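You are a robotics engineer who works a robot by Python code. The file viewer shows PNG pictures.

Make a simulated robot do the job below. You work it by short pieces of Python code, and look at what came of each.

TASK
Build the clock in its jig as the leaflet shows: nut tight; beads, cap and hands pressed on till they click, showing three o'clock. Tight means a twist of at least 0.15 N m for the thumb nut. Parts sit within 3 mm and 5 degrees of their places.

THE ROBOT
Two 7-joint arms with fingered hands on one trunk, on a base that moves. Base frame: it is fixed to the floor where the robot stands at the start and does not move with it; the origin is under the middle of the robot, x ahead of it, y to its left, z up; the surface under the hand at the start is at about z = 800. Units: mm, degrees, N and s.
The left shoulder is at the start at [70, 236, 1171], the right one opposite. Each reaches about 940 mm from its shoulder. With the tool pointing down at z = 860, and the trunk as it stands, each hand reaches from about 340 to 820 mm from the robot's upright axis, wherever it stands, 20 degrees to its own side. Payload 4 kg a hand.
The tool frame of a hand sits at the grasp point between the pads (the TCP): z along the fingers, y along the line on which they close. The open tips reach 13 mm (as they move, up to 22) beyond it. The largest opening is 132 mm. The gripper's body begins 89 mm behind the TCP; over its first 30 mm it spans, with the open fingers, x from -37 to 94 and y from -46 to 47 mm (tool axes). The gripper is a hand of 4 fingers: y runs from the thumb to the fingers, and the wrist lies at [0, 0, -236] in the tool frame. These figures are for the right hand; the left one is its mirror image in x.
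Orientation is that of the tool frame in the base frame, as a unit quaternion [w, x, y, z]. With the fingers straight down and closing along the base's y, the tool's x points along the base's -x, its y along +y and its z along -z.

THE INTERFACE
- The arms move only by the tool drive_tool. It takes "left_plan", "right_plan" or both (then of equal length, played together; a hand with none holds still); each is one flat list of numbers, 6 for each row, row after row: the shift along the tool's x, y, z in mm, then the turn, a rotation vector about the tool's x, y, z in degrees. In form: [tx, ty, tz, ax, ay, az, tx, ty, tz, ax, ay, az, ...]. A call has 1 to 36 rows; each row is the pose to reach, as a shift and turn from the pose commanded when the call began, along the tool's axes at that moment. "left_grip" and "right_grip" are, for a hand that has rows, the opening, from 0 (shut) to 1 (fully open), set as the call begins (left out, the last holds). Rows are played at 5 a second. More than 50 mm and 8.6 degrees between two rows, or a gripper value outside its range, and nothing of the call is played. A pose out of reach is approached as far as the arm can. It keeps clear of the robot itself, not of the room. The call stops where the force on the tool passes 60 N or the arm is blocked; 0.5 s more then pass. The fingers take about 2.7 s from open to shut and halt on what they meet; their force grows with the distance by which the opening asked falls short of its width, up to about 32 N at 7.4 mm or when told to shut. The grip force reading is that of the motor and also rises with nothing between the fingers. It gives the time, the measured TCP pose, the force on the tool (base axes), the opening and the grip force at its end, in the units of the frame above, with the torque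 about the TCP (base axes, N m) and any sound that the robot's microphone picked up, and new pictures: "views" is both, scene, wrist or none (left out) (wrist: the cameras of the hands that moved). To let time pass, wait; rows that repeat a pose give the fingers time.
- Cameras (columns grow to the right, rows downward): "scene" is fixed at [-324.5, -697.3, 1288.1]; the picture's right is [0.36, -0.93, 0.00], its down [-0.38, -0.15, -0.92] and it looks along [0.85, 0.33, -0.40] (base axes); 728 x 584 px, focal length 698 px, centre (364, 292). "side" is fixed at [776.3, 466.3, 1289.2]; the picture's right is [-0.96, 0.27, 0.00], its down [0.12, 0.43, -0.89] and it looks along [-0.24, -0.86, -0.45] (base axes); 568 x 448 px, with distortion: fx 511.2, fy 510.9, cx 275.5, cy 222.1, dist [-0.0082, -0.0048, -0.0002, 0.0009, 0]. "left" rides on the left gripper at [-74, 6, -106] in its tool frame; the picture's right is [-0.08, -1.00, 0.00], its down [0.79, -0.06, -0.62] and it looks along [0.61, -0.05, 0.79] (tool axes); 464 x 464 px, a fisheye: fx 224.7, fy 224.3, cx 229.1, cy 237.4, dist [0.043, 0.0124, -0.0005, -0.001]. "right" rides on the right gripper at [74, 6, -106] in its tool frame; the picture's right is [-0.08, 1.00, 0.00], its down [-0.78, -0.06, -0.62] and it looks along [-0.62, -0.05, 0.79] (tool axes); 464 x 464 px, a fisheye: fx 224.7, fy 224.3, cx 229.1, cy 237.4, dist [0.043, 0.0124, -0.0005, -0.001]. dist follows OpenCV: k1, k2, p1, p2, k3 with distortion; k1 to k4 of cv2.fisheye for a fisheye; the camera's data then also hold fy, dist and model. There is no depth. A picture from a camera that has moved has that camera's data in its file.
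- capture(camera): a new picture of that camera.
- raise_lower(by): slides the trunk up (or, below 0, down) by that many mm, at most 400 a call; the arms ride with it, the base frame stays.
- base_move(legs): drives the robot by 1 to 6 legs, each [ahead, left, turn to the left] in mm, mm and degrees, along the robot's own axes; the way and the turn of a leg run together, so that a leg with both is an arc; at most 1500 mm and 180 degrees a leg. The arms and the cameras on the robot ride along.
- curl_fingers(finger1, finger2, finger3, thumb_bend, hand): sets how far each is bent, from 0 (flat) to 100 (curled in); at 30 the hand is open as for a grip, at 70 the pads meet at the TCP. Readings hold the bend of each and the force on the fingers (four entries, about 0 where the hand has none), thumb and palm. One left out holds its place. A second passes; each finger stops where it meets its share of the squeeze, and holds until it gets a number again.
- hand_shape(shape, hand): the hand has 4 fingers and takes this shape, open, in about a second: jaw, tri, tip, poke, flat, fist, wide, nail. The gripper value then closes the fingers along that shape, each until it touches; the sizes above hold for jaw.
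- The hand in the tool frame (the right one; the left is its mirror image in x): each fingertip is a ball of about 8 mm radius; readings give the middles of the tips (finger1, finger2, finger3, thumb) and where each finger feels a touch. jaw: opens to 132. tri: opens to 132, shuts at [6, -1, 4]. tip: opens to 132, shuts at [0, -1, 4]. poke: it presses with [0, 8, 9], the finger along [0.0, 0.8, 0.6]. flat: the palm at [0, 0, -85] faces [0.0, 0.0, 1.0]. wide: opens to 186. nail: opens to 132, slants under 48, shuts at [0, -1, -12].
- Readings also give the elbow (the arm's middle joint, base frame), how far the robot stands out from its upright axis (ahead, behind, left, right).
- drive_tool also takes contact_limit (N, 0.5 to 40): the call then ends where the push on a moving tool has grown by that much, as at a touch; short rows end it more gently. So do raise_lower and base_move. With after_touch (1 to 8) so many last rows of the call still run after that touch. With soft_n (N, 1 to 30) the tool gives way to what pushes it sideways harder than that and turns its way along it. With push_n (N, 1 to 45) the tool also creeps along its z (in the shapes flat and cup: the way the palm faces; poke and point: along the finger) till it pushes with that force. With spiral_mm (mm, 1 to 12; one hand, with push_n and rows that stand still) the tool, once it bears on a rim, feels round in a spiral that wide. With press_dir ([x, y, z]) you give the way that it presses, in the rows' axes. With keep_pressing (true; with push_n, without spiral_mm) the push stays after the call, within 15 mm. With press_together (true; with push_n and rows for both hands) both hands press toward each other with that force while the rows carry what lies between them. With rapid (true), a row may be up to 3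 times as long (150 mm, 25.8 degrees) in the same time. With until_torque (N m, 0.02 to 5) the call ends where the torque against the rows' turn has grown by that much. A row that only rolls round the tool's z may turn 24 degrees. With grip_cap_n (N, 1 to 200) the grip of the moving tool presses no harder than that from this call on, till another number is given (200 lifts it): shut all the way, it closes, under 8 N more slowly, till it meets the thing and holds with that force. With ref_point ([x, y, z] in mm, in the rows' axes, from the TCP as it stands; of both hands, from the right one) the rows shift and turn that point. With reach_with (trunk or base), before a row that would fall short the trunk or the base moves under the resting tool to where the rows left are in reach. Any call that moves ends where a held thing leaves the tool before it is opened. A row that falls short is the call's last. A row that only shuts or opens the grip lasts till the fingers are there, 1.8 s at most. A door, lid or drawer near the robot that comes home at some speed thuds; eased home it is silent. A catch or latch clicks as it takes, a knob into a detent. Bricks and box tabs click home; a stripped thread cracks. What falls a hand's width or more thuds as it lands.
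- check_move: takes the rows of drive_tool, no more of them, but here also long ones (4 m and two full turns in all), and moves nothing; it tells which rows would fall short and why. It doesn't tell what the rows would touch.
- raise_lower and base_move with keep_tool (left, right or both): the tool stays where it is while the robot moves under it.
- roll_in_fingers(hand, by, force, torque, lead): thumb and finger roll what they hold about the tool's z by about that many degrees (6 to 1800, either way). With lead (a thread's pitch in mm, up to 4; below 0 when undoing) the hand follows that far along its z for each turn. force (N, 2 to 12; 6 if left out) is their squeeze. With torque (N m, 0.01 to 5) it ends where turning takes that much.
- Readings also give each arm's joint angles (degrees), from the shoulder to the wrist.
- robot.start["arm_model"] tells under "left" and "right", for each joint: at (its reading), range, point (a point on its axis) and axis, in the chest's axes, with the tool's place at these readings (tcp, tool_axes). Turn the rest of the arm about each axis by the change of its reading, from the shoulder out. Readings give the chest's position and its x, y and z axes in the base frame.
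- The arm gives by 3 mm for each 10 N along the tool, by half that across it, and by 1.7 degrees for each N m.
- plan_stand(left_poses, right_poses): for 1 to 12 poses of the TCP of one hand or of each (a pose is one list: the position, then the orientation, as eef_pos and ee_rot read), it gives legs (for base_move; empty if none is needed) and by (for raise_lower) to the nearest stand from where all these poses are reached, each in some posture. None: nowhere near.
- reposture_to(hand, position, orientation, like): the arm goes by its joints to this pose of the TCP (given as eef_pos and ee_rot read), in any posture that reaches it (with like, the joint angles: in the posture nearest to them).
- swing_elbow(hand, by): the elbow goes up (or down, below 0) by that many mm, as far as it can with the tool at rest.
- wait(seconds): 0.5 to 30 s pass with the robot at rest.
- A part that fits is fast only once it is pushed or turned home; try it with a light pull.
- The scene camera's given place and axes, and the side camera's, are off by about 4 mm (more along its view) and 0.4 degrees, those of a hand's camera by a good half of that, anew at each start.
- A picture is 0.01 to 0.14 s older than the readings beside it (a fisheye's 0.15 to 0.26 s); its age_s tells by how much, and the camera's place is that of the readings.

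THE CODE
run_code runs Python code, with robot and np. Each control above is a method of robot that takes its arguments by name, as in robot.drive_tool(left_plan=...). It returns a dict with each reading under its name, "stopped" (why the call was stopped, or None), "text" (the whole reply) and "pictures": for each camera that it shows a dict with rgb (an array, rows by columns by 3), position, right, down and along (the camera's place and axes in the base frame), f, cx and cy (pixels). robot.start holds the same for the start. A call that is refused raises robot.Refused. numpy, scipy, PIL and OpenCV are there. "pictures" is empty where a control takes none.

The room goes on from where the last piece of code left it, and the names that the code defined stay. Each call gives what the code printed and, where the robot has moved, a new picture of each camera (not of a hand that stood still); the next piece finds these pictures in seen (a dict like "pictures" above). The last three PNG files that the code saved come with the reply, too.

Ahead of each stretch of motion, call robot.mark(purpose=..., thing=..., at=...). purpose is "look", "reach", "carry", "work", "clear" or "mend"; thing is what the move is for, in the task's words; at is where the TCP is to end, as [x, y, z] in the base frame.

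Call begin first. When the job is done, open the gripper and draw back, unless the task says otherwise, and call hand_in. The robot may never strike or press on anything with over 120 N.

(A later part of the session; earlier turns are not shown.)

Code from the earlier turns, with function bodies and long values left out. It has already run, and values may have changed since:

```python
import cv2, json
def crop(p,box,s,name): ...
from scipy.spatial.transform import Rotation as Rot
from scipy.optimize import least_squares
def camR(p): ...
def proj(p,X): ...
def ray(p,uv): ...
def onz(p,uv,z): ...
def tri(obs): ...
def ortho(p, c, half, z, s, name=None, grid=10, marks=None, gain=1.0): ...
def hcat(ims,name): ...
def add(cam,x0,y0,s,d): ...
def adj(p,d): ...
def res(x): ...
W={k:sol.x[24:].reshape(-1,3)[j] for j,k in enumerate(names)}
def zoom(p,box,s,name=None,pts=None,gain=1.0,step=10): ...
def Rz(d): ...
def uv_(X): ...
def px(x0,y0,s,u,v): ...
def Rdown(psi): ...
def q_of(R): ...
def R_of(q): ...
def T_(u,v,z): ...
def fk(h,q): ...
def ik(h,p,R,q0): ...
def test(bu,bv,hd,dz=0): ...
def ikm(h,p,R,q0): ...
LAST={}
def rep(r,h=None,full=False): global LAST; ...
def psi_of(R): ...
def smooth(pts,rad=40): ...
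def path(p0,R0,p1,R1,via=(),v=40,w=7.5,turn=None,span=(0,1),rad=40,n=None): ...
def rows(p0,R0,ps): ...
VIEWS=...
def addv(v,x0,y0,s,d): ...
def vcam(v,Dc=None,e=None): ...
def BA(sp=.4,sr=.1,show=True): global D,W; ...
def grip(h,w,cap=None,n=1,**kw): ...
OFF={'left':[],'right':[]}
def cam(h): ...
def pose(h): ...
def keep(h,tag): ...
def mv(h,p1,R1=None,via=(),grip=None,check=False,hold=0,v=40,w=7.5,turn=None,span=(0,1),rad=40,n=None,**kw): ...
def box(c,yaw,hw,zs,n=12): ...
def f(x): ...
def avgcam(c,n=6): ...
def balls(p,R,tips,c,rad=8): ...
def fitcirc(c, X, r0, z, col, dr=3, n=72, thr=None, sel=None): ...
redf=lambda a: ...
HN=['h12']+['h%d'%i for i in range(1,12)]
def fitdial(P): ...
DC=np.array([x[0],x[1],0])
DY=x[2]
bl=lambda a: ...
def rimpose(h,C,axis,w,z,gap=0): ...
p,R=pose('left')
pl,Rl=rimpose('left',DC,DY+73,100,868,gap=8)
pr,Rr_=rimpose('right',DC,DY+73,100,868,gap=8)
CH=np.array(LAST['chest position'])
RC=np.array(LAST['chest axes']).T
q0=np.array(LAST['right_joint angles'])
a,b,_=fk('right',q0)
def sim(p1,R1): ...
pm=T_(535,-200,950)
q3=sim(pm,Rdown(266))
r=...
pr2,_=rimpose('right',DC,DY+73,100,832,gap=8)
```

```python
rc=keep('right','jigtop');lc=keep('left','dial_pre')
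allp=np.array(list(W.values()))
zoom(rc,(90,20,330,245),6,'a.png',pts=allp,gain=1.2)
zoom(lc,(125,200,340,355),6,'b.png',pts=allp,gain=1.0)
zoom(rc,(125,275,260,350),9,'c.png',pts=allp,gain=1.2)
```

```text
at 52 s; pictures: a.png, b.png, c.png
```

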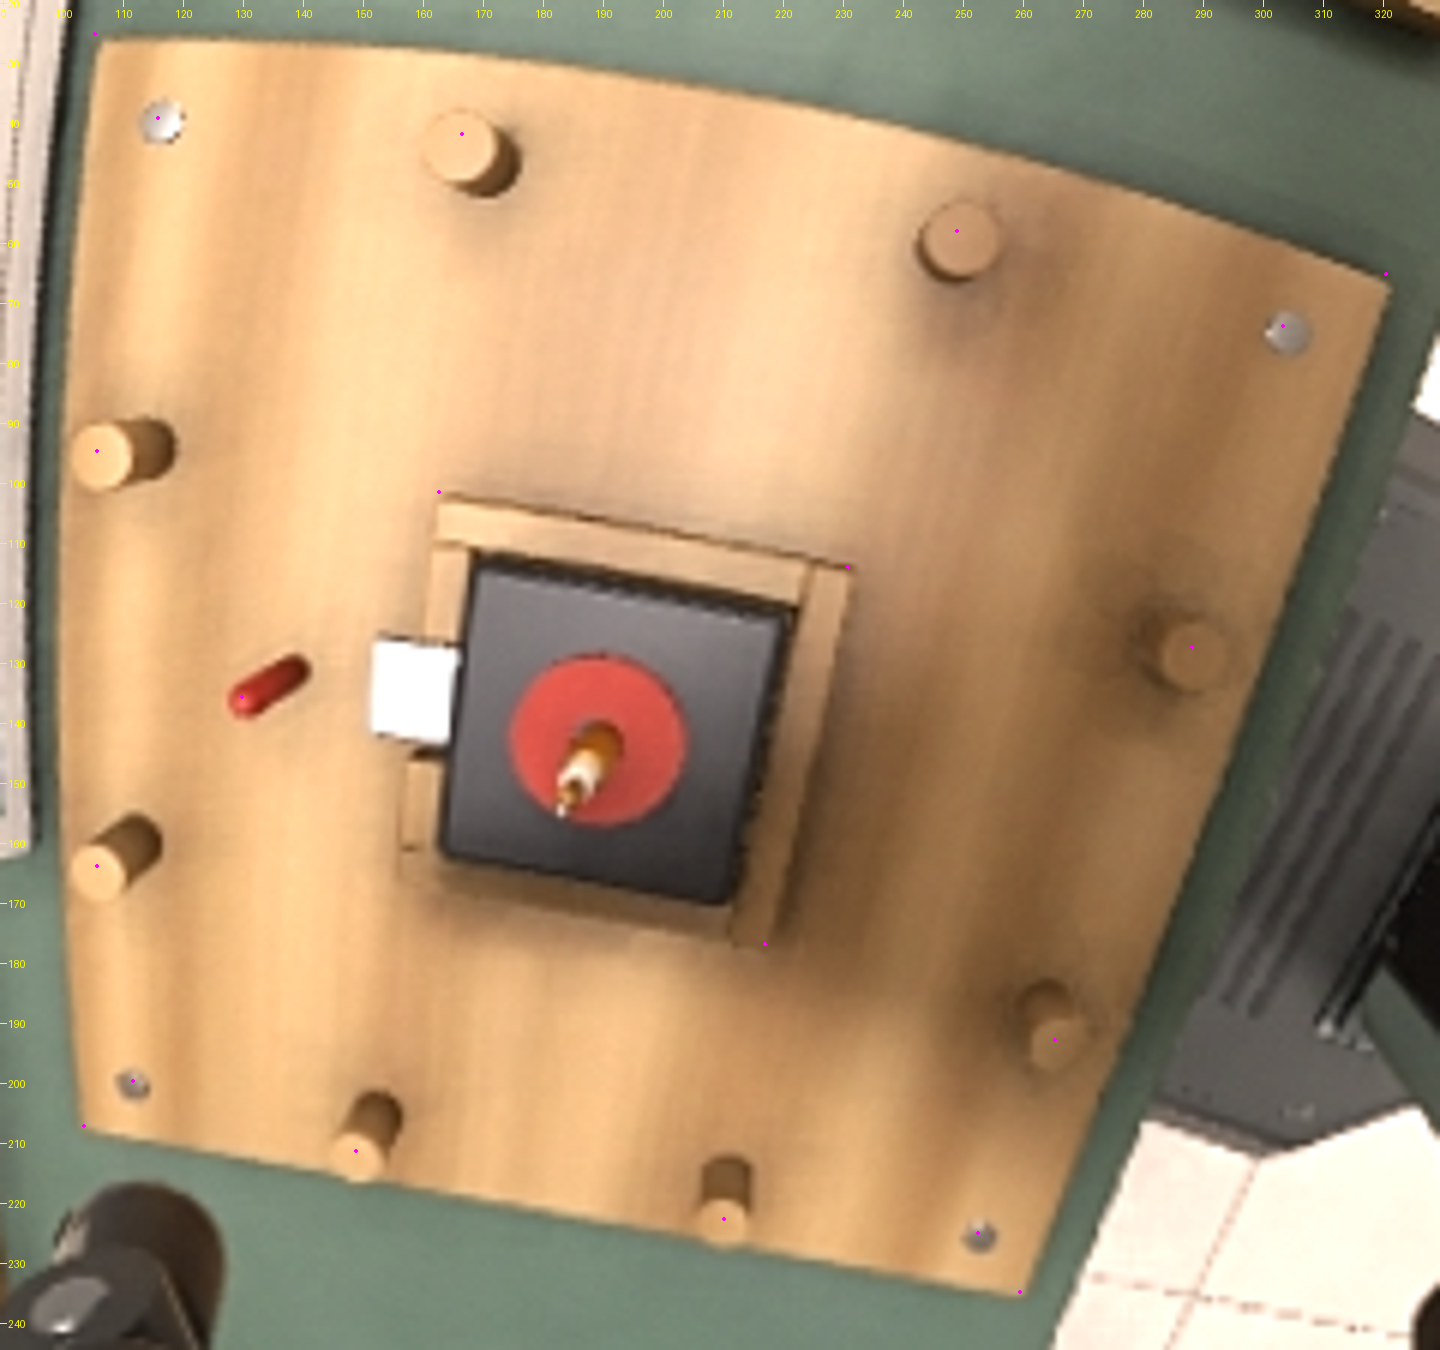

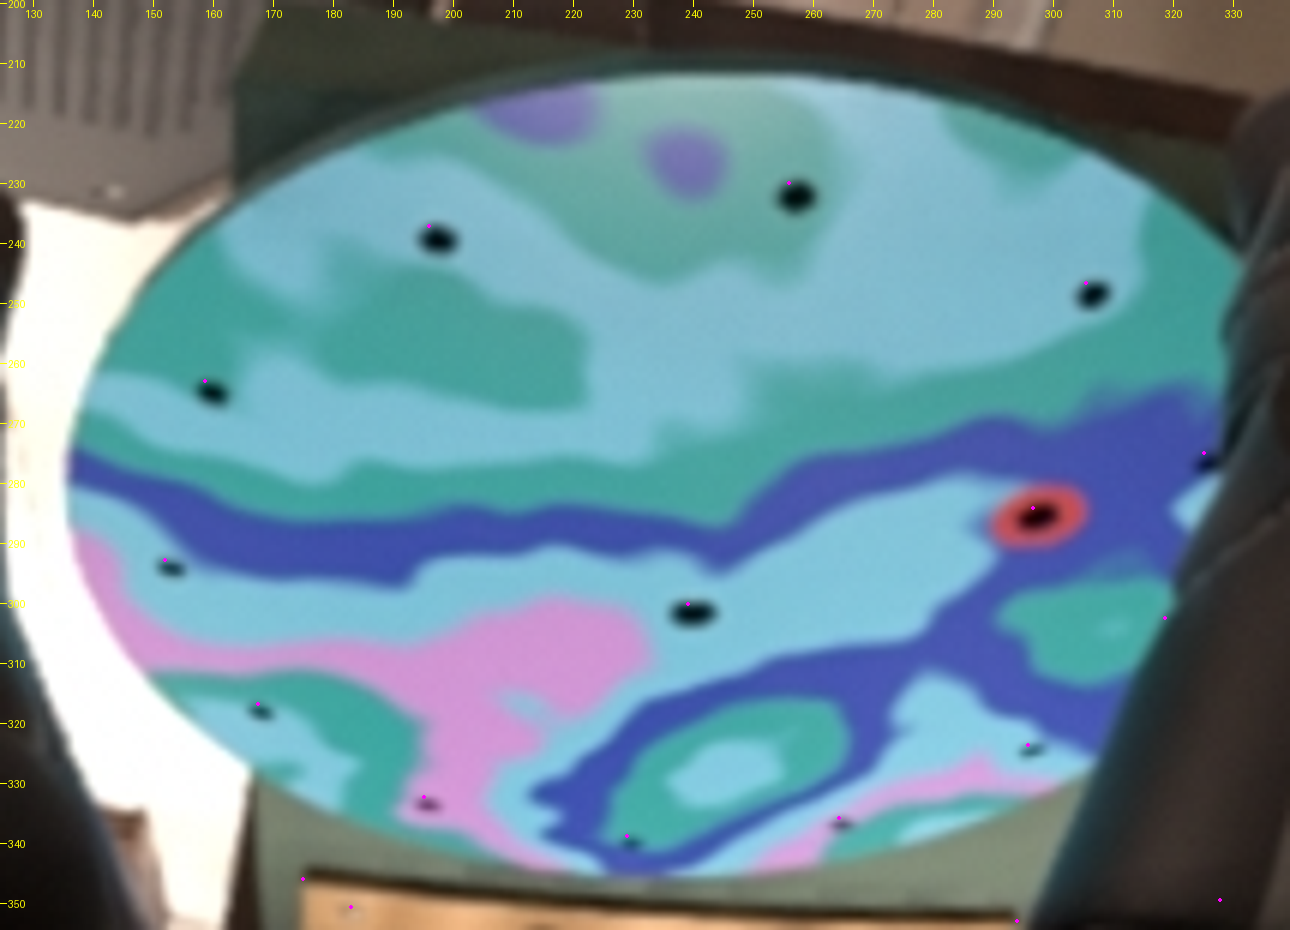

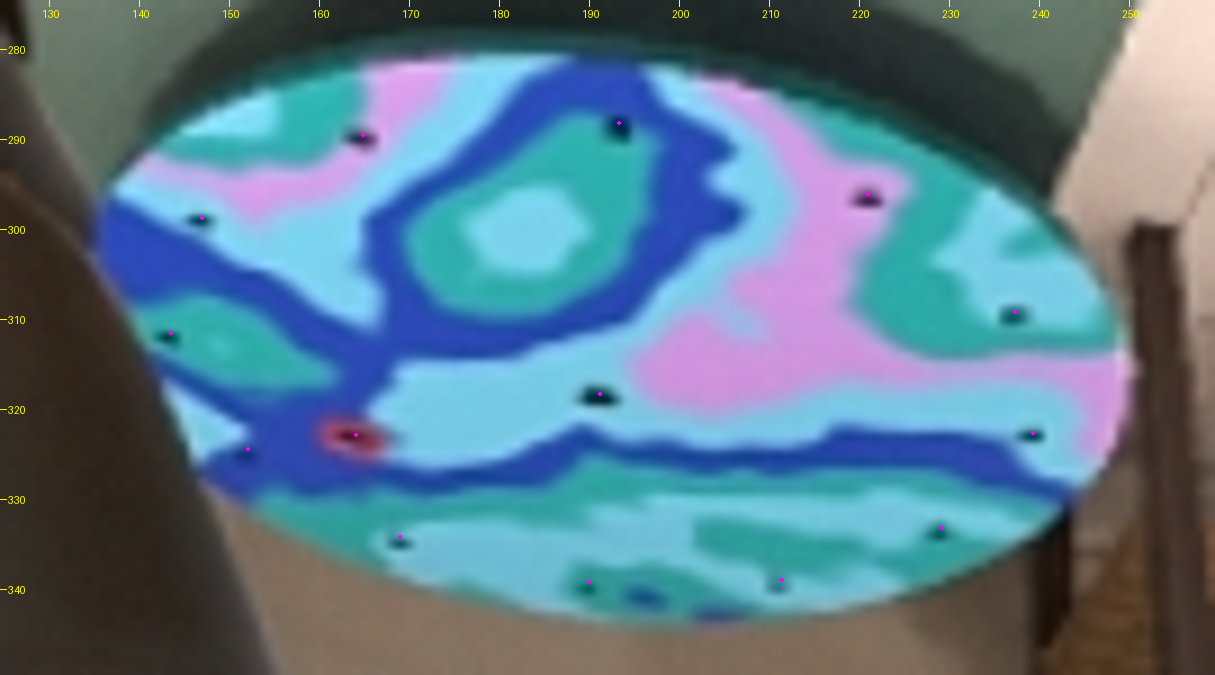

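```python
addv('right_jigtop',90,20,6,dict(spm=(162,122),smm=(1288,333),smp=(979,1237),spp=(132,1085),p6=(462,146),p5=(961,240),p4=(1194,655),p3=(1058,1045),p2=(724,1225),p1=(357,1158),p0=(98,873),p7=(101,457),pin=(243,701),jpm=(99,39),jmm=(1392,284),jmp=(1024,1298),jpp=(83,1131),fpm=(441,496),fmm=(853,570),sh=(561,809)))
addv('right_jigtop',125,275,9,dict(h3=(360,139),h4=(619,128),h5=(866,199),h6=(1014,316),h7=(1030,436),h2=(199,221),h1=(168,338),dc=(598,397),dr=(353,437),h11=(399,542),h8=(938,533)))
addv('left_dial_pre',125,200,6,dict(h9=(437,239),h10=(796,196),h11=(1093,294),h8=(212,392),h7=(171,568),h6=(261,712),h5=(428,805),h4=(631,843),h3=(842,824),h2=(1031,750),dc=(693,613),dr=(1039,516)))
VIEWS['scene']['obs']['sh']=np.array([371.7,328.5]);VIEWS['side']['obs']['sh']=np.array([308.0,204.0]);VIEWS['left_mov_in']['obs']['sh']=px(155,135,6,447,772)
VIEWS['left_red_jig3']['obs']['sh']=px(195,190,10,370,885)
BA(sp=.8,sr=.12)
JC=np.mean([W[k] for k in ['spp','smp','smm','spm']],0);JC0=np.r_[JC[:2],0]
print(JC,np.mean([W['p%d'%i] for i in range(8)],0),W['sh'],W['pin'],np.degrees(np.arctan2(*(W['pin']-W['sh'])[1::-1])))
x,e=fitdial({k:W[k] for k in HN+['dc','dr']});DC=np.array([x[0],x[1],0]);DY=x[2];DZ=np.mean([W[k][2] for k in HN]);print(x,e,DZ)
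for h in OFF:print(h,np.mean(OFF[h],0),np.std(OFF[h],0),len(OFF[h]))
```

```text
{'scene': array([ 1.52, -0.02, -2.21, -0.05,  0.18,  0.27]), 'side': array([-1.23,  0.98,  0.83,  0.05, -0.14, -0.27]), 'left': array([ 1.1 ,  1.16,  0.94,  0.06, -0.01,  0.04]), 'right': array([ 1.52, -0.54, -0.8 ,  0.07, -0.1 , -0.01])}
scene 66 rms 0.29 mmp 1.34 None
side 64 rms 0.27 mpm 0.94 None
left 39 rms 0.24 jpm 0.55 [ 0.02 -0.43  0.48  0.   -0.01 -0.02]
right 51 rms 0.47 p7 1.43 [ 0.17  0.68 -0.03 -0.01 -0.06 -0.06]
left_start2 34 rms 0.36 stip 0.97 [-0.84 -0.24  0.19  0.06  0.01 -0.01]
left_mov_pre 12 rms 0.46 mmm 1.15 [ 0.07  0.12  0.09 -0.42  0.06  0.2 ]
left_mov_at 6 rms 0.19 stip 0.26 [-0.26 -0.93 -0.47  0.1  -0.04 -0.05]
left_mov_jig 10 rms 0.20 p7 0.38 [ 0.62  0.66  1.73  0.07 -0.02 -0.08]
left_mov_in 1 rms 0.04 sh 0.04 [ 0.32 -0.23  0.38  0.    0.   -0.  ]
left_red_pre 10 rms 0.19 htip 0.30 [ 0.25 -0.12 -0.33 -0.02  0.01  0.03]
left_red_jig3 1 rms 0.06 sh 0.06 [-0.52  0.49 -0.7  -0.01 -0.01  0.  ]
right_jigtop 31 rms 0.22 fmm 0.50 [ 0.14 -0.38  0.   -0.01  0.03  0.08]
left_dial_pre 12 rms 0.10 h2 0.18 [-0.27  0.66 -0.5   0.02 -0.01  0.02]
[ 463.97 -401.63  806.72] [ 463.57 -401.84  825.19] [ 463.51 -402.    864.34] [ 521.33 -424.08  832.52] -20.902178755494052
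[538.1  -98.11  12.65   1.  ] 0.35513321600541303 832.6575954776475
left [ -73.02    5.44 -105.55] [0.93 0.79 0.65] 21
right [  73.95    5.19 -105.73] [0.98 0.79 0.98] 5
at 52 s; pictures: none, as the robot has not moved
```

```python
def mv2(tl,tr,vial=(),viar=(),grip=None,check=False,v=35,w=7,hold=0,span=(0,1),rad=30,**kw):
    P={h:pose(h) for h in('left','right')};Tg={'left':tl,'right':tr};Vi={'left':vial,'right':viar}
    N=max(len(path(*P[h],*Tg[h],Vi[h],v,w,None,span,rad)) for h in P);a={}
    for h in P:
        ps=path(*P[h],*Tg[h],Vi[h],v,w,None,span,rad,N);ps+=[ps[-1]]*hold;a[h+'_plan']=rows(*P[h],ps)
    if check: print(N,robot.check_move(**a)['text']);return
    if grip is not None:a['left_grip']=a['right_grip']=grip/132
    r=rep(robot.drive_tool(**a,**kw))
    for h in P: print('  ',h,pose(h)[0],'err',pose(h)[0]-Tg[h][0],r[h+'_joint angles'])
    return r
tl=rimpose('left',DC,DY+73,100,832.5,gap=7);tr=rimpose('right',DC,DY+73,100,832.5,gap=7)
r=mv2(tl,tr,viar=[tr[0]+[0,-6,50]],grip=100,span=(0,.8))
print(r['left_fingertips'],r['right_fingertips'])
rc=keep('right','dial_at');lc=keep('left','dial_at');sd=avgcam('side');sc=avgcam('scene')
zoom(sc,(100,240,330,350),6,'a.png',gain=1.4)
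zoom(sd,(250,260,430,400),7,'b.png',gain=1.4)
```

```text
t 55.0 stopped None ["left joints allow a turn about the tool's z of: [140.0, -200.0]", "right joints allow a turn about the tool's z of: [200.0, -160.0]"]
  left [547.4  20.7 831.7] psi 254.6 z [0.001, -0.002, -1.0] F [-0.4, 0.3, 0.6] M [0.03, 0.01, -0.02] w 99.9 gf 0.1 ff [0.1, 0.0, 0.0, 0.0, 0.1, 0.0]
  right [ 529.  -217.   830.3] psi 276.6 z [-0.0, 0.003, -1.0] F [0.6, 1.1, 0.4] M [-0.01, -0.01, 0.0] w 98.2 gf 0.1 ff [0.0, 0.0, 0.1, 0.0, 0.0, 0.0]
   left [546.62  19.07 831.77] err [-1.8  -2.41 -0.73] [80.2, 77.1, -120.6, 130.2, -58.3, -26.7, -32.1]
   right [ 530.56 -217.73  830.29] err [ 0.34  0.14 -2.21] [87.3, -15.3, -120.7, 85.6, -59.8, -0.6, -22.1]
[[-22.9, 58.4, 4.9], [0.0, 57.7, 4.7], [22.7, 57.7, 4.5], [-0.4, -59.2, 3.9]] [[22.7, 58.1, 5.2], [-0.2, 58.5, 5.0], [-23.3, 58.1, 4.2], [0.5, -60.1, 4.6]]
at 55 s; pictures: scene, right, left, side, a.png, b.png
```

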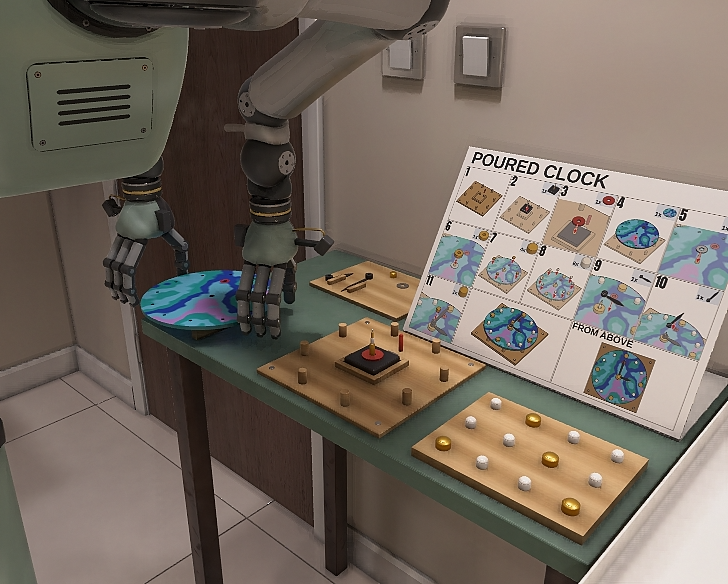

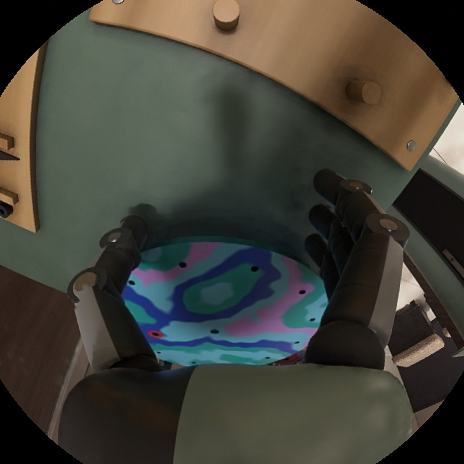

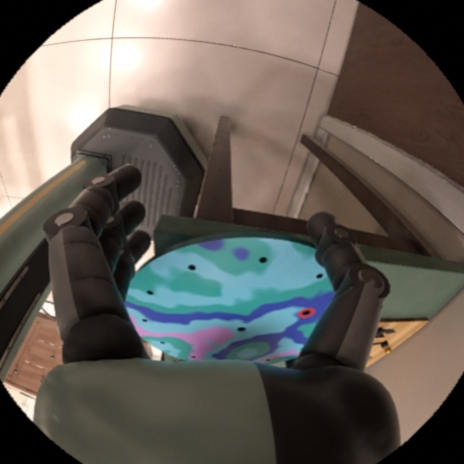

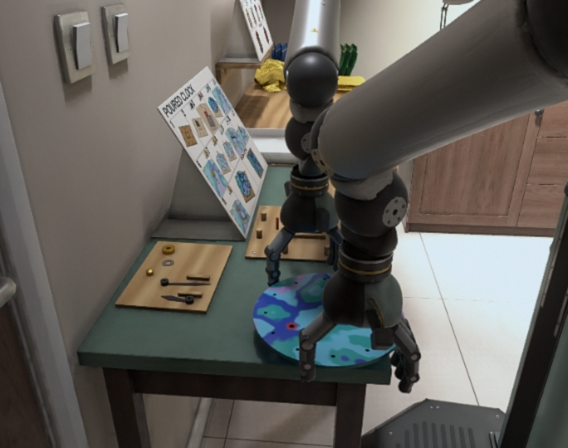

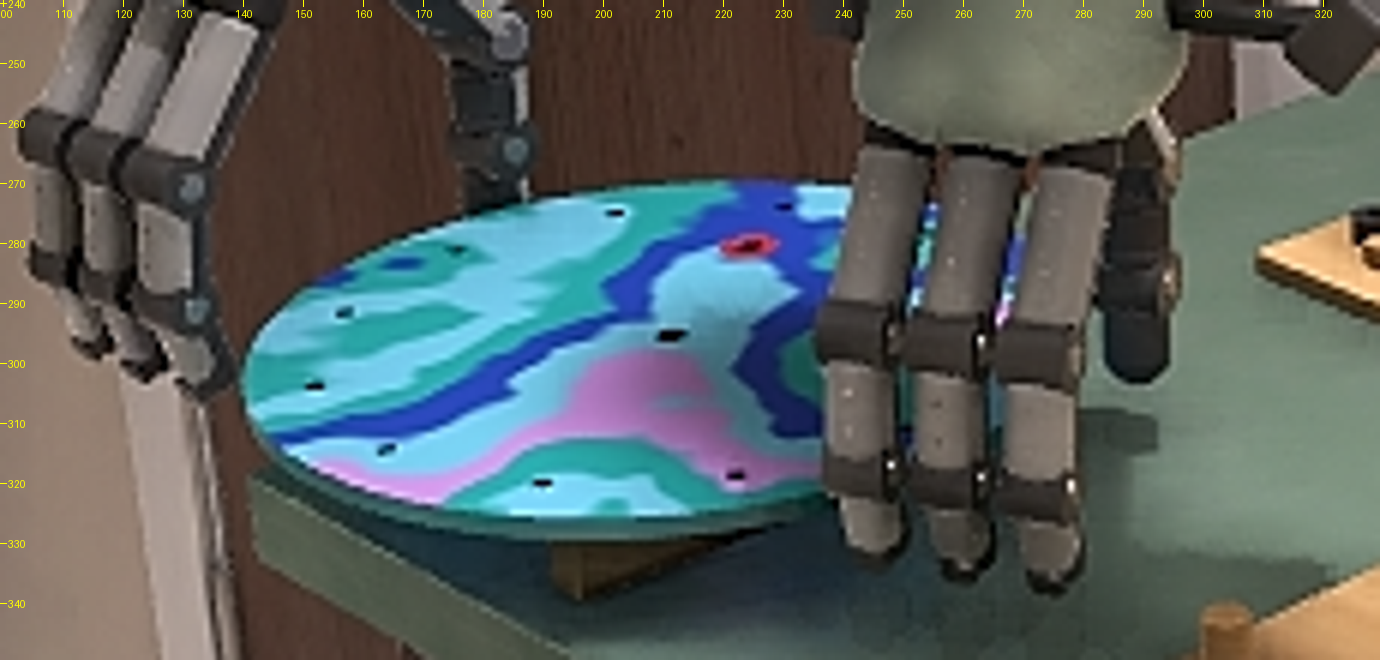

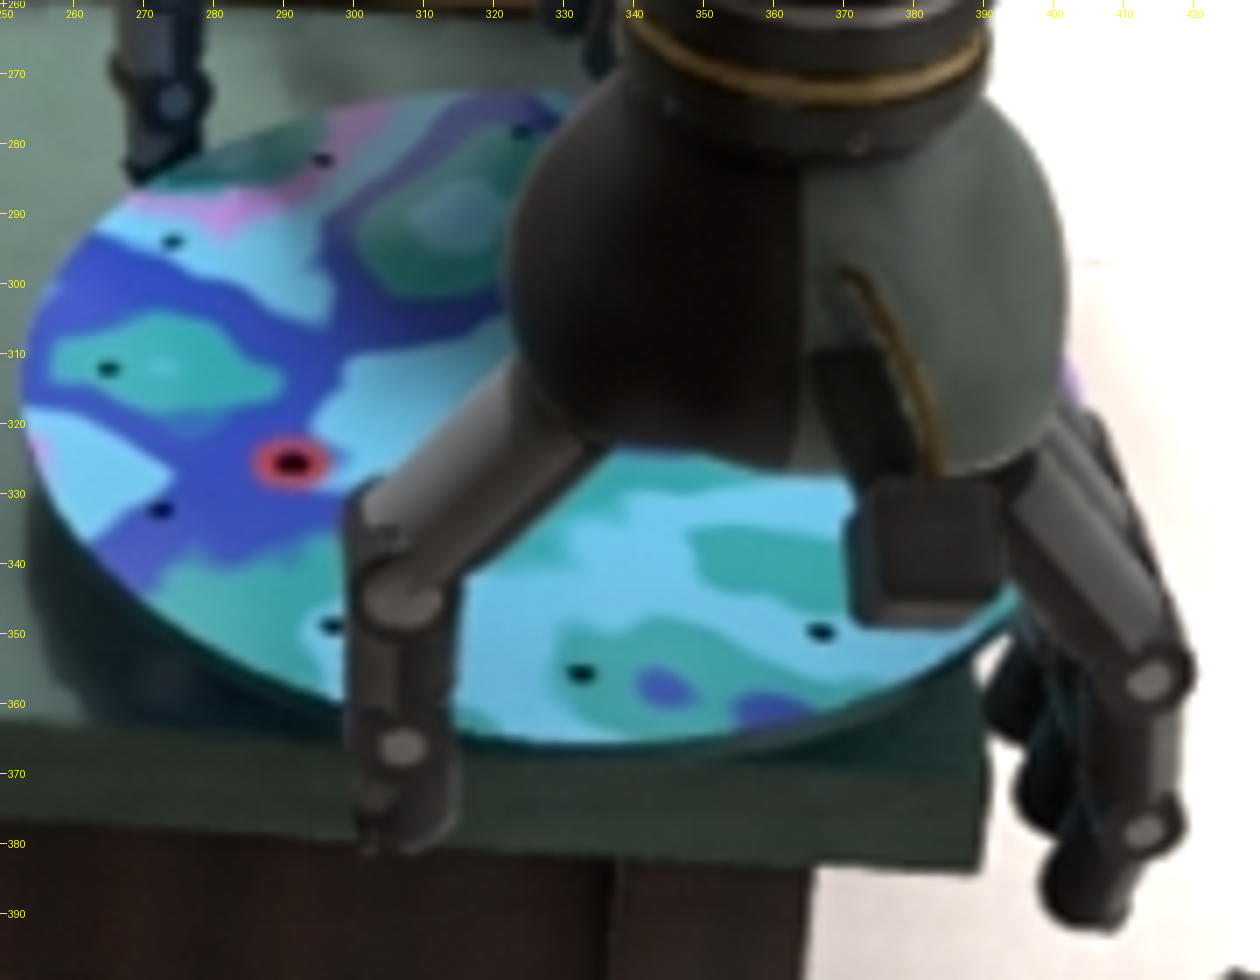

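```python
from scipy.ndimage import map_coordinates,gaussian_filter
def dialpts(C,yaw,z):
    d={k:np.r_[C[:2],z]+92*Rz(yaw-30*i)[:,0] for i,k in enumerate(HN)};d['dc']=np.r_[C[:2],z];d['dr']=np.r_[C[:2],z]+62*Rz(yaw)[:,0];return d
def findhole(c,X,rad=2.3,search=5,n=np.array([0,0,1.])):
    # dark disc on a brighter ground, searched on the plane through X
    g=c['rgb'].astype(float).max(2);s=.25;m=int((search+rad+3)/s);ii=np.arange(-m,m+1)*s
    xx,yy=np.meshgrid(ii,ii,indexing='ij');q=proj(c,np.c_[X[0]+xx.ravel(),X[1]+yy.ravel(),np.full(xx.size,X[2])])
    if q.min()<2 or q[:,0].max()>g.shape[1]-3 or q[:,1].max()>g.shape[0]-3:return None
    I=map_coordinates(g,[q[:,1],q[:,0]],order=1).reshape(xx.shape)
    k=int((rad+2.5)/s);kx,ky=np.meshgrid(*[np.arange(-k,k+1)*s]*2,indexing='ij');rr=np.hypot(kx,ky)
    inn=(rr<rad*.8)*1.;out=((rr>rad+1)&(rr<rad+2.5))*1.
    a=cv2.filter2D(I,-1,inn/inn.sum());b=cv2.filter2D(I,-1,out/out.sum());sc_=(b-a)/(b+15)
    sc_[np.hypot(xx,yy)>search]=-9;i,j=np.unravel_index(sc_.argmax(),sc_.shape)
    d=np.hypot(xx-xx[i,j],yy-yy[i,j]);ring=I[(d>rad+1)&(d<rad+2.5)]
    if sc_[i,j]<.25 or np.percentile(ring,10)<.5*b[i,j] or b[i,j]<45:return None
    lo=np.percentile(ring,20);w=np.clip((lo*.85-I),0,(lo*.85-a[i,j]))*(d<rad+1.5)
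    if w.sum()<=0:return None
    return proj(c,[X[0]+(w*xx).sum()/w.sum(),X[1]+(w*yy).sum()/w.sum(),X[2]])[0]
def holes(c,P,skip=()):
    o={}
    for k,X in P.items():
        if k in skip:continue
        u=findhole(c,X,4.2 if k in('dc','dr') else 2.3)
        if u is not None:o[k]=u
    return o
def shifted(c,t,e):
    q=dict(c);Re=Rot.from_rotvec(np.radians(e[3:])).as_matrix();q['position']=t+e[:3]+Re@(c['position']-t)
    for k in('right','down','along'):q[k]=Re@np.array(c[k])
    return q
def pnp(c,t,P,o,sp=1.,sr=.15,show=True):
    ks=list(o);X=np.array([P[k] for k in ks]);u=np.array([o[k] for k in ks])
    s=least_squares(lambda e:np.r_[((proj(shifted(c,t,e),X)-u)/.3).ravel(),e[:3]/sp,e[3:]/sr],np.zeros(6),loss='soft_l1')
    res=np.linalg.norm(s.fun[:-6].reshape(-1,2),axis=1)*.3
    if show:print('  pnp',s.x,dict(zip(ks,res.round(1).tolist())))
    return shifted(c,t,s.x),s.x
DP0=dialpts(DC,DY,DZ);TRUE={}
for h,c in(('left',lc),('right',rc)):
    p,R=pose(h);o=holes(c,DP0);c2,e=pnp(c,p,DP0,o);VIEWS[h+'_dial_at']['obs'].update(o)
    p2=p+e[:3];R2=Rot.from_rotvec(np.radians(e[3:])).as_matrix()@R;TRUE[h]=(p2,R2)
    print(h,p2,[(round(float(np.linalg.norm((p2+R2@t-DC)[:2])),1),round(float((p2+R2@t)[2]),1)) for t in np.array(LAST[h+'_fingertips'])])
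```

```text
pnp [ 1.57  2.74 -0.1  -0.01  0.03  0.08] {'h6': 0.4, 'h7': 0.2, 'h8': 0.1, 'h9': 0.1, 'h10': 0.0, 'h11': 0.1, 'dc': 0.3, 'dr': 0.0}
left [548.19  21.81 831.67] [(162.4, 826.7), (142.6, 827.0), (124.4, 827.2), (124.5, 827.8)]
  pnp [-0.24 -0.15 -0.37 -0.02 -0.06  0.09] {'h2': 0.1, 'h3': 0.0, 'h4': 0.2, 'h5': 0.0, 'h6': 0.1, 'h7': 0.1, 'h8': 0.2, 'h10': 0.0, 'h11': 0.1, 'dc': 0.3, 'dr': 0.1}
right [ 530.32 -217.88  829.93] [(161.6, 824.7), (142.4, 824.9), (123.6, 825.7), (124.9, 825.4)]
at 55 s; pictures: none, as the robot has not moved
```

```python
ax=Rz(DY+73)[:,0]
a={}
for h,d in(('left',-5.5*ax+[0,0,-.3]),('right',5.5*ax+[0,0,1.5])):
    p,R=TRUE[h];a[h+'_plan']=rows(p,R,[(p+d*f,R) for f in(.4,.8,1)])
r=rep(robot.drive_tool(**a))
pr_,Rq=pose('right');ref=[float(x) for x in Rq.T@(np.r_[DC[:2],DZ-3]-(TRUE['right'][0]+5.5*ax+[0,0,1.5]))];print(ref)
r=rep(robot.drive_tool(left_plan=[0.]*30,right_plan=[0.]*30,push_n=8,press_together=True,ref_point=ref),full=True)
rc=keep('right','dial_sq');lc=keep('left','dial_sq');sd=avgcam('side');sc=avgcam('scene')
zoom(sc,(100,240,330,350),6,'a.png',gain=1.4)
```

```text
t 55.9 stopped None ["left joints allow a turn about the tool's z of: [140.0, -200.0]", "right joints allow a turn about the tool's z of: [200.0, -160.0]"]
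  left [546.2  17.  831.7] psi 254.7 z [0.004, -0.002, -1.0] F [0.7, 1.0, -0.1] M [-0.03, 0.02, 0.03] w 99.9 gf 0.0 ff [0.0, 0.0, 0.0, 0.0, 0.4, 0.0]
  right [ 530.3 -212.3  833.7] psi 276.5 z [-0.0, 0.003, -1.0] F [-0.4, -0.2, 0.1] M [0.0, 0.01, -0.03] w 98.2 gf 0.0 ff [0.0, 0.0, 0.0, 0.1, 0.1, 0.0]
[-112.73474532993491, -20.16730602310004, 2.0527656750361554]
t: 57.4
left_eef_pos: [545.9, 11.3, 831.6]
left_ee_rot: [0.002, -0.61, 0.793, 0.001]
left_ft_force: [2.1, 8.6, 1.1]
left_mean force: [1.31, 5.77, 0.34]
left_moment: [0.01, -0.05, 0.22]
left_grip_width: 100.4
left_grasp_force: 0.1
left_shape: jaw
left_bend: [40.0, 40.0, 39.0, 39.0]
left_finger forces: [0.1, 0.0, 2.4, 0.0, 6.0, 0.1]
left_fingertips: [[-22.9, 58.4, 4.9], [0.0, 57.7, 4.7], [22.7, 58.8, 5.3], [0.1, -60.5, 3.5]]
left_touch: [-, -, [28.2, 56.7, 3.6], [6.6, -56.8, 1.0]]
left_joint angles: [79.6, 74.8, -120.3, 130.0, -58.9, -27.2, -29.3]
left_elbow: [552.1, 258.3, 1284.5]
right_eef_pos: [531.0, -208.8, 834.3]
right_ee_rot: [0.002, 0.745, -0.668, 0.002]
right_ft_force: [-1.1, -8.6, 1.4]
right_mean force: [-0.62, -5.26, 0.46]
right_moment: [0.0, 0.04, -0.04]
right_grip_width: 100.6
right_grasp_force: 0.1
right_shape: jaw
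right_bend: [40.0, 40.0, 38.0, 39.0]
right_finger forces: [0.0, 0.0, 3.7, 0.0, 4.7, 0.0]
right_fingertips: [[22.7, 58.1, 5.2], [-0.2, 58.5, 5.0], [-22.7, 59.7, 5.0], [0.5, -60.1, 4.6]]
right_touch: [-, -, [-25.9, 56.6, 5.6], [-7.1, -58.4, 0.8]]
right_joint angles: [84.5, -15.7, -117.4, 83.4, -63.9, -2.6, -23.6]
right_elbow: [431.4, -441.7, 1276.7]
left joints allow a turn about the tool's z of: [140.0, -200.0]
right joints allow a turn about the tool's z of: [200.0, -160.0]
trunk travel left (down, up): [-800.0, 140.0]
robot x, y, heading: [133.4, -158.9, -27.0]
stands out: [461.0, 288.0, 642.0, 304.0]
chest position: [137.6, -156.6, 1320.8]
chest axes: [[0.8893, -0.4574, -0.0028], [0.4574, 0.8893, -0.0022], [0.0035, 0.0007, 1.0]]
at 57 s; pictures: scene, right, left, side, a.png
```

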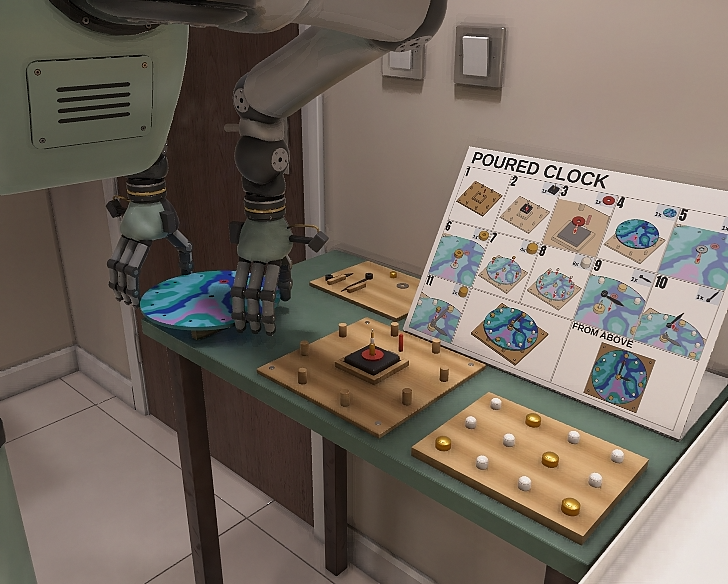

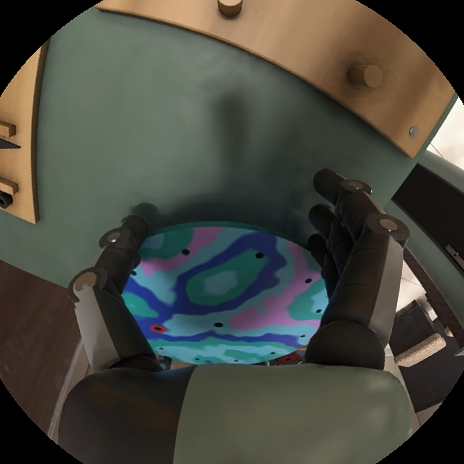

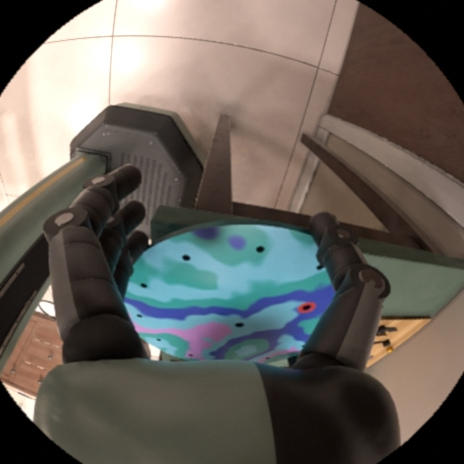

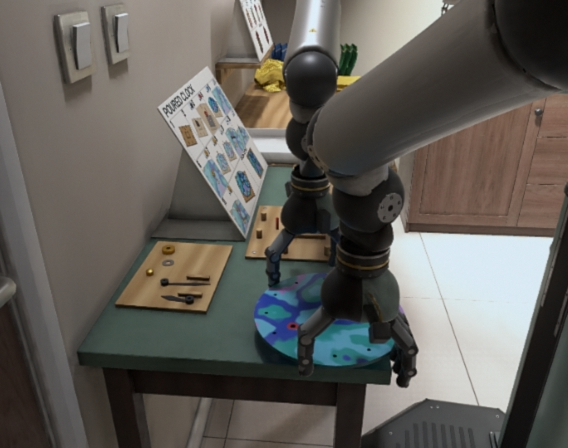

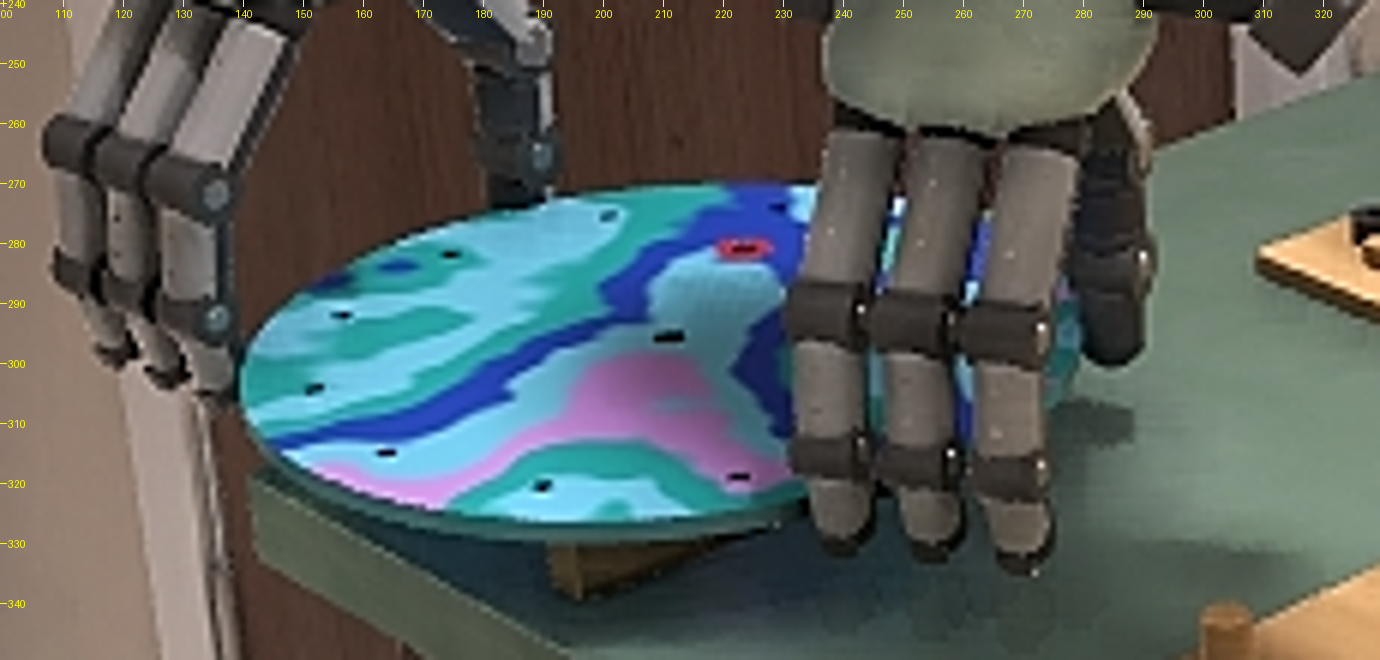

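```python
def fitD(c,h,C,yaw,z):
    o=holes(c,dialpts(C,yaw,z));L=dialpts(np.zeros(3),0,0);ks=list(o);X=np.array([L[k] for k in ks]);u=np.array([o[k] for k in ks])
    def RR(x):return Rot.from_rotvec(np.radians([x[4],x[5],0])).as_matrix()@Rz(x[3])
    s=least_squares(lambda x:np.r_[((proj(c,x[:3]+X@RR(x).T)-u)/.3).ravel(),x[4:]/1.],np.r_[C[:2],z,yaw,0,0],loss='soft_l1')
    p,R=pose(h);x=s.x
    print('  dial by',h,x,'in tool',R.T@(x[:3]-p),'yaw rel %.2f'%((x[3]-psi_of(R))%360),len(ks),'res %.2f'%(np.abs(s.fun[:-2]).max()*.3));return x
for h,c in(('left',lc),('right',rc)):fitD(c,h,DC,DY,DZ)
def carry(dC,dyaw,via=(),v=30,w=5,span=(0,1),rad=25,check=False,hold=0,n=None,press=8,**kw):
    pr_,Rq=pose('right');ps=path(np.zeros(3),np.eye(3),np.array(dC,float),Rz(dyaw),via,v,w,None,span,rad,n);ps+=[ps[-1]]*hold;a={}
    for h in('left','right'):
        p,R=pose(h)
        if check or not press:
            Cn=pr_+Rq@np.array(ref);a[h+'_plan']=rows(p,R,[(Cn+d+Q@(p-Cn),Q@R) for d,Q in ps])
        else:a[h+'_plan']=rows(np.zeros(3),R,[(d,Q@R) for d,Q in ps])
    if check:print(len(ps),robot.check_move(**a)['text']);return
    if press:kw.update(push_n=press,press_together=True,ref_point=ref)
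    r=rep(robot.drive_tool(**a,**kw))
    for h in('left','right'):print('  ',h,pose(h)[0],r.get(h+'_mean force'),r[h+'_touch'] if h+'_touch' in r else None)
    return r
p,R=pose('right');ref=[-109.3,-20.0,3.]
robot.mark(purpose='carry',thing='dial',at=[395,-491,832])
r=carry([0,0,20],0,v=8)
rc=keep('right','dial_up');lc=keep('left','dial_up');sc=avgcam('scene')
for h,c in(('left',lc),('right',rc)):fitD(c,h,DC,DY,DZ+20)
zoom(sc,(100,230,330,350),6,'a.png',gain=1.4)
```

```text
dial by left [536.16 -98.84 832.28  13.38   0.19  -0.09] in tool [109.15 -18.85  -1.52] yaw rel 118.22 7 res 0.17
  dial by right [536.19 -98.13 832.27  13.27   0.03   0.05] in tool [-109.47  -16.54   -0.46] yaw rel 97.02 11 res 0.22
t 58.8 stopped None ["left joints allow a turn about the tool's z of: [140.0, -200.0]", "right joints allow a turn about the tool's z of: [200.0, -160.0]"]
  left [546.   11.3 851.8] psi 255.1 z [0.001, 0.006, -1.0] F [1.8, 8.3, -0.6] M [0.03, 0.0, 0.16] w 100.0 gf 0.1 ff [0.0, 0.0, 3.1, 0.1, 6.3, 0.0]
  right [ 530.7 -208.   852.9] psi 276.5 z [0.0, -0.006, -1.0] F [-1.4, -7.8, -0.6] M [-0.01, 0.01, 0.03] w 100.0 gf 0.0 ff [0.0, 0.0, 4.8, 0.0, 4.7, 0.0]
   left [546.65  11.43 851.65] None [None, None, [28.0, 54.6, 4.1], [6.6, -57.0, 0.9]]
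   right [ 531.21 -209.79  851.7 ] None [None, None, [-27.2, 55.1, 4.9], [-6.9, -57.6, 2.3]]
  dial by left [536.78 -99.15 852.38  13.38  -0.06  -0.25] in tool [109.36 -19.09  -1.26] yaw rel 118.39 8 res 0.31
  dial by right [536.25 -98.92 851.09  13.44  -0.    -0.03] in tool [-109.62  -17.32   -0.29] yaw rel 97.06 11 res 0.17
at 59 s; pictures: scene, right, left, side, a.png
```

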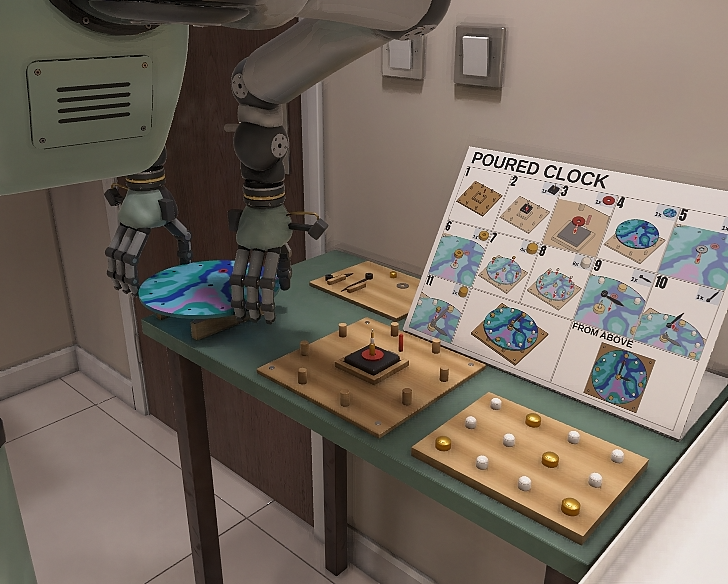

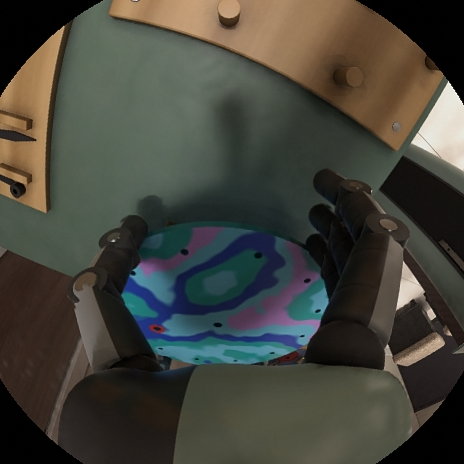

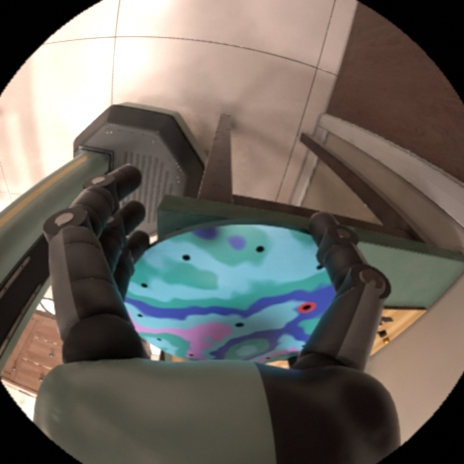

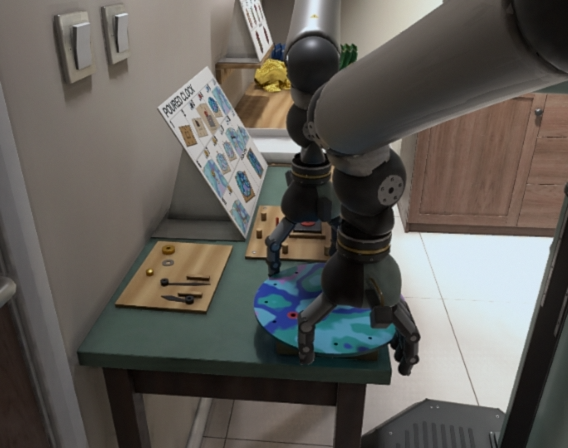

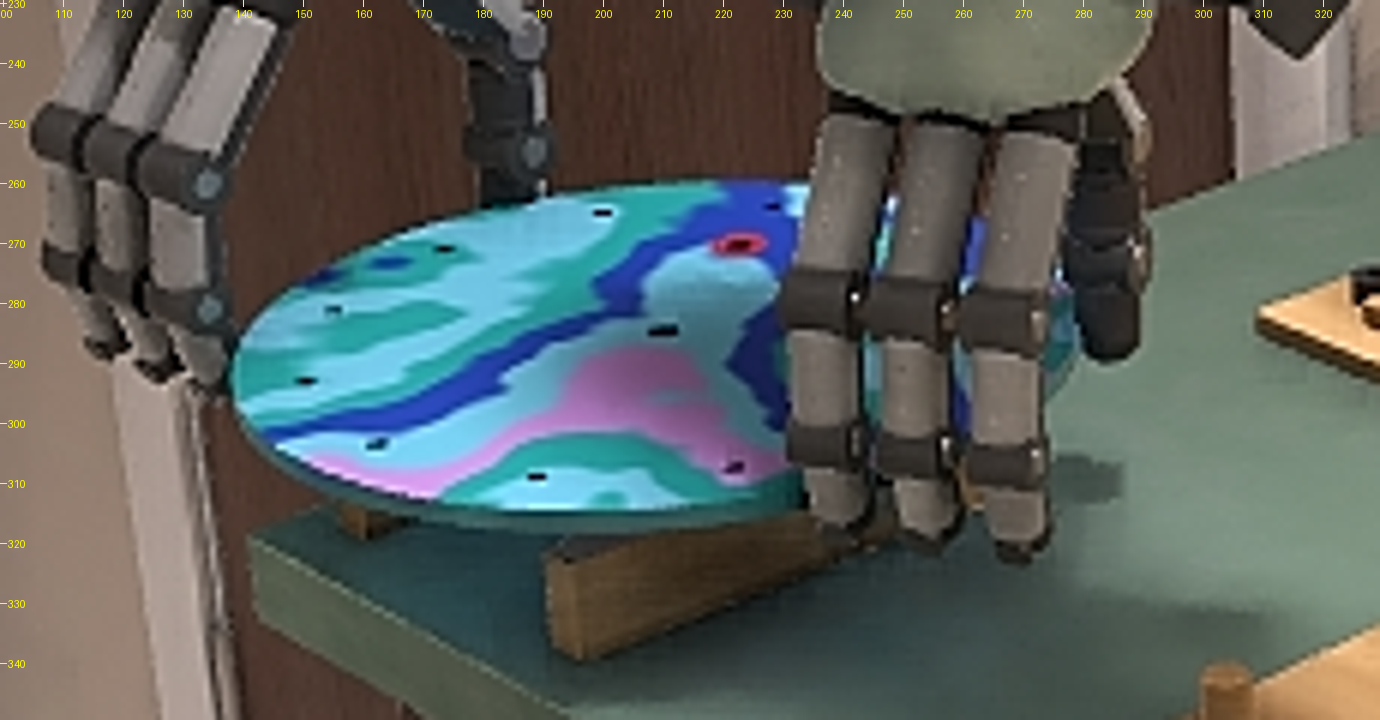

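```python
SH=np.array([463.7,-401.9,0]);YJ=-21.0
Cn=np.array([536.4,-98.9,852.]);dC=SH+[0,0,878]-Cn;dy=YJ-13.4;ref=[-109.6,-17.3,3.]
via=[np.array([0,-10,40.]),dC+[0,0,14]]
carry(dC,dy,via,span=(.1,.95),check=True,v=25)
```

```text
16 every row is in reach
left fingertips at the last pose, as now bent (base frame): [[512.0, -260.0, 875.0], [495.0, -275.0, 875.0], [477.0, -290.0, 875.0], [571.0, -365.0, 878.0]]
right fingertips at the last pose, as now bent (base frame): [[335.0, -480.0, 873.0], [346.0, -460.0, 873.0], [355.0, -439.0, 873.0], [450.0, -515.0, 874.0]]
at 59 s; pictures: scene, side
```

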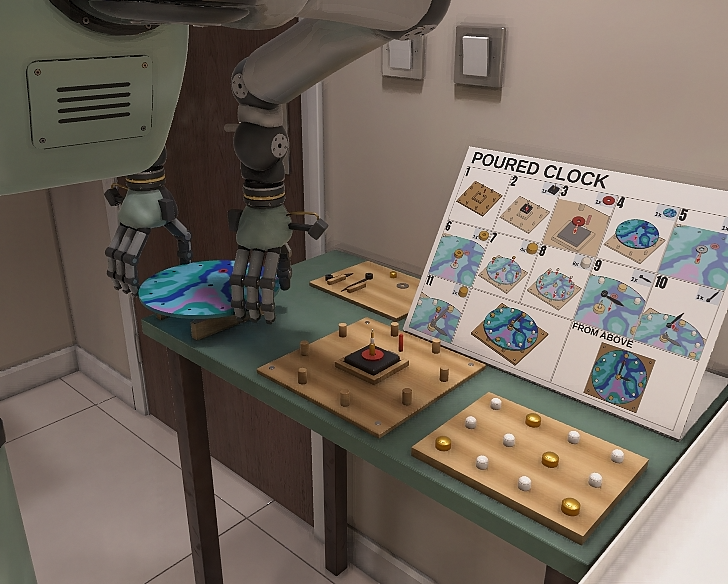

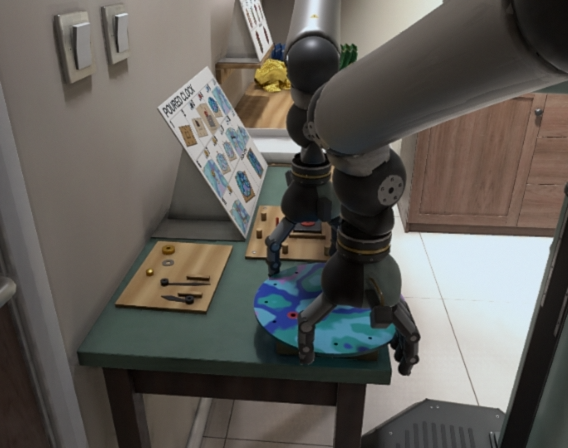

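```python
r=carry(dC,dy,via,span=(.1,.95),v=21,w=4)
rc=keep('right','dial_jig');lc=keep('left','dial_jig');sc=avgcam('scene');sd=avgcam('side')
XD={h:fitD(c,h,SH,YJ,878) for h,c in(('left',lc),('right',rc))}
allp=np.array([W[k] for k in W if k[0] in 'pjsbkt'])
zoom(sc,(250,270,500,440),5,'a.png',gain=1.3,pts=np.array(list(dialpts(SH,YJ,878).values())))
zoom(rc,(0,0,464,380),3,'b.png',gain=1.3,pts=allp)
zoom(lc,(0,0,464,380),3,'c.png',gain=1.3,pts=allp)
```

```text
t 63.1 stopped None ["left joints allow a turn about the tool's z of: [170.0, -190.0]", "right joints allow a turn about the tool's z of: [180.0, -170.0]"]
  left [ 514.3 -337.4  879.9] psi 220.2 z [0.003, -0.001, -1.0] F [0.3, -0.9, -0.6] M [0.01, 0.02, 0.0] w 99.3 gf 0.0 ff [0.1, 0.0, 0.1, 0.0, 0.0, 0.0]
  right [ 409.1 -469.   878.2] psi 241.9 z [-0.005, 0.001, -1.0] F [-0.5, -0.5, -0.4] M [0.01, -0.01, 0.0] w 98.9 gf 0.1 ff [0.0, 0.0, 0.0, 0.0, 0.0, 0.1]
   left [ 514.51 -337.63  880.24] None None
   right [ 410.06 -468.45  876.5 ] None None
  dial by left [ 458.86 -404.62  875.58  -19.59   -0.      0.  ] in tool [ 85.81 -14.89   4.5 ] yaw rel 119.98 2 res 0.00
Traceback (most recent call last):
  File "code49", line 4, in <module>
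    XD={h:fitD(c,h,SH,YJ,878) for h,c in(('left',lc),('right',rc))}
          ~~~~^^^^^^^^^^^^^^^
  File "code47", line 5, in fitD
    s=least_squares(lambda x:np.r_[((proj(c,x[:3]+X@RR(x).T)-u)/.3).ravel(),x[4:]/1.],np.r_[C[:2],z,yaw,0,0],loss='soft_l1')
  File "code47", line 5, in <lambda>
    s=least_squares(lambda x:np.r_[((proj(c,x[:3]+X@RR(x).T)-u)/.3).ravel(),x[4:]/1.],np.r_[C[:2],z,yaw,0,0],loss='soft_l1')
                                                  ~^~~~~~~~
ValueError: matmul: Input operand 1 has a mismatch in its core dimension 0, with gufunc signature (n?,k),(k,m?)->(n?,m?) (size 3 is different from 0)
at 63 s; pictures: scene, right, left, side
```

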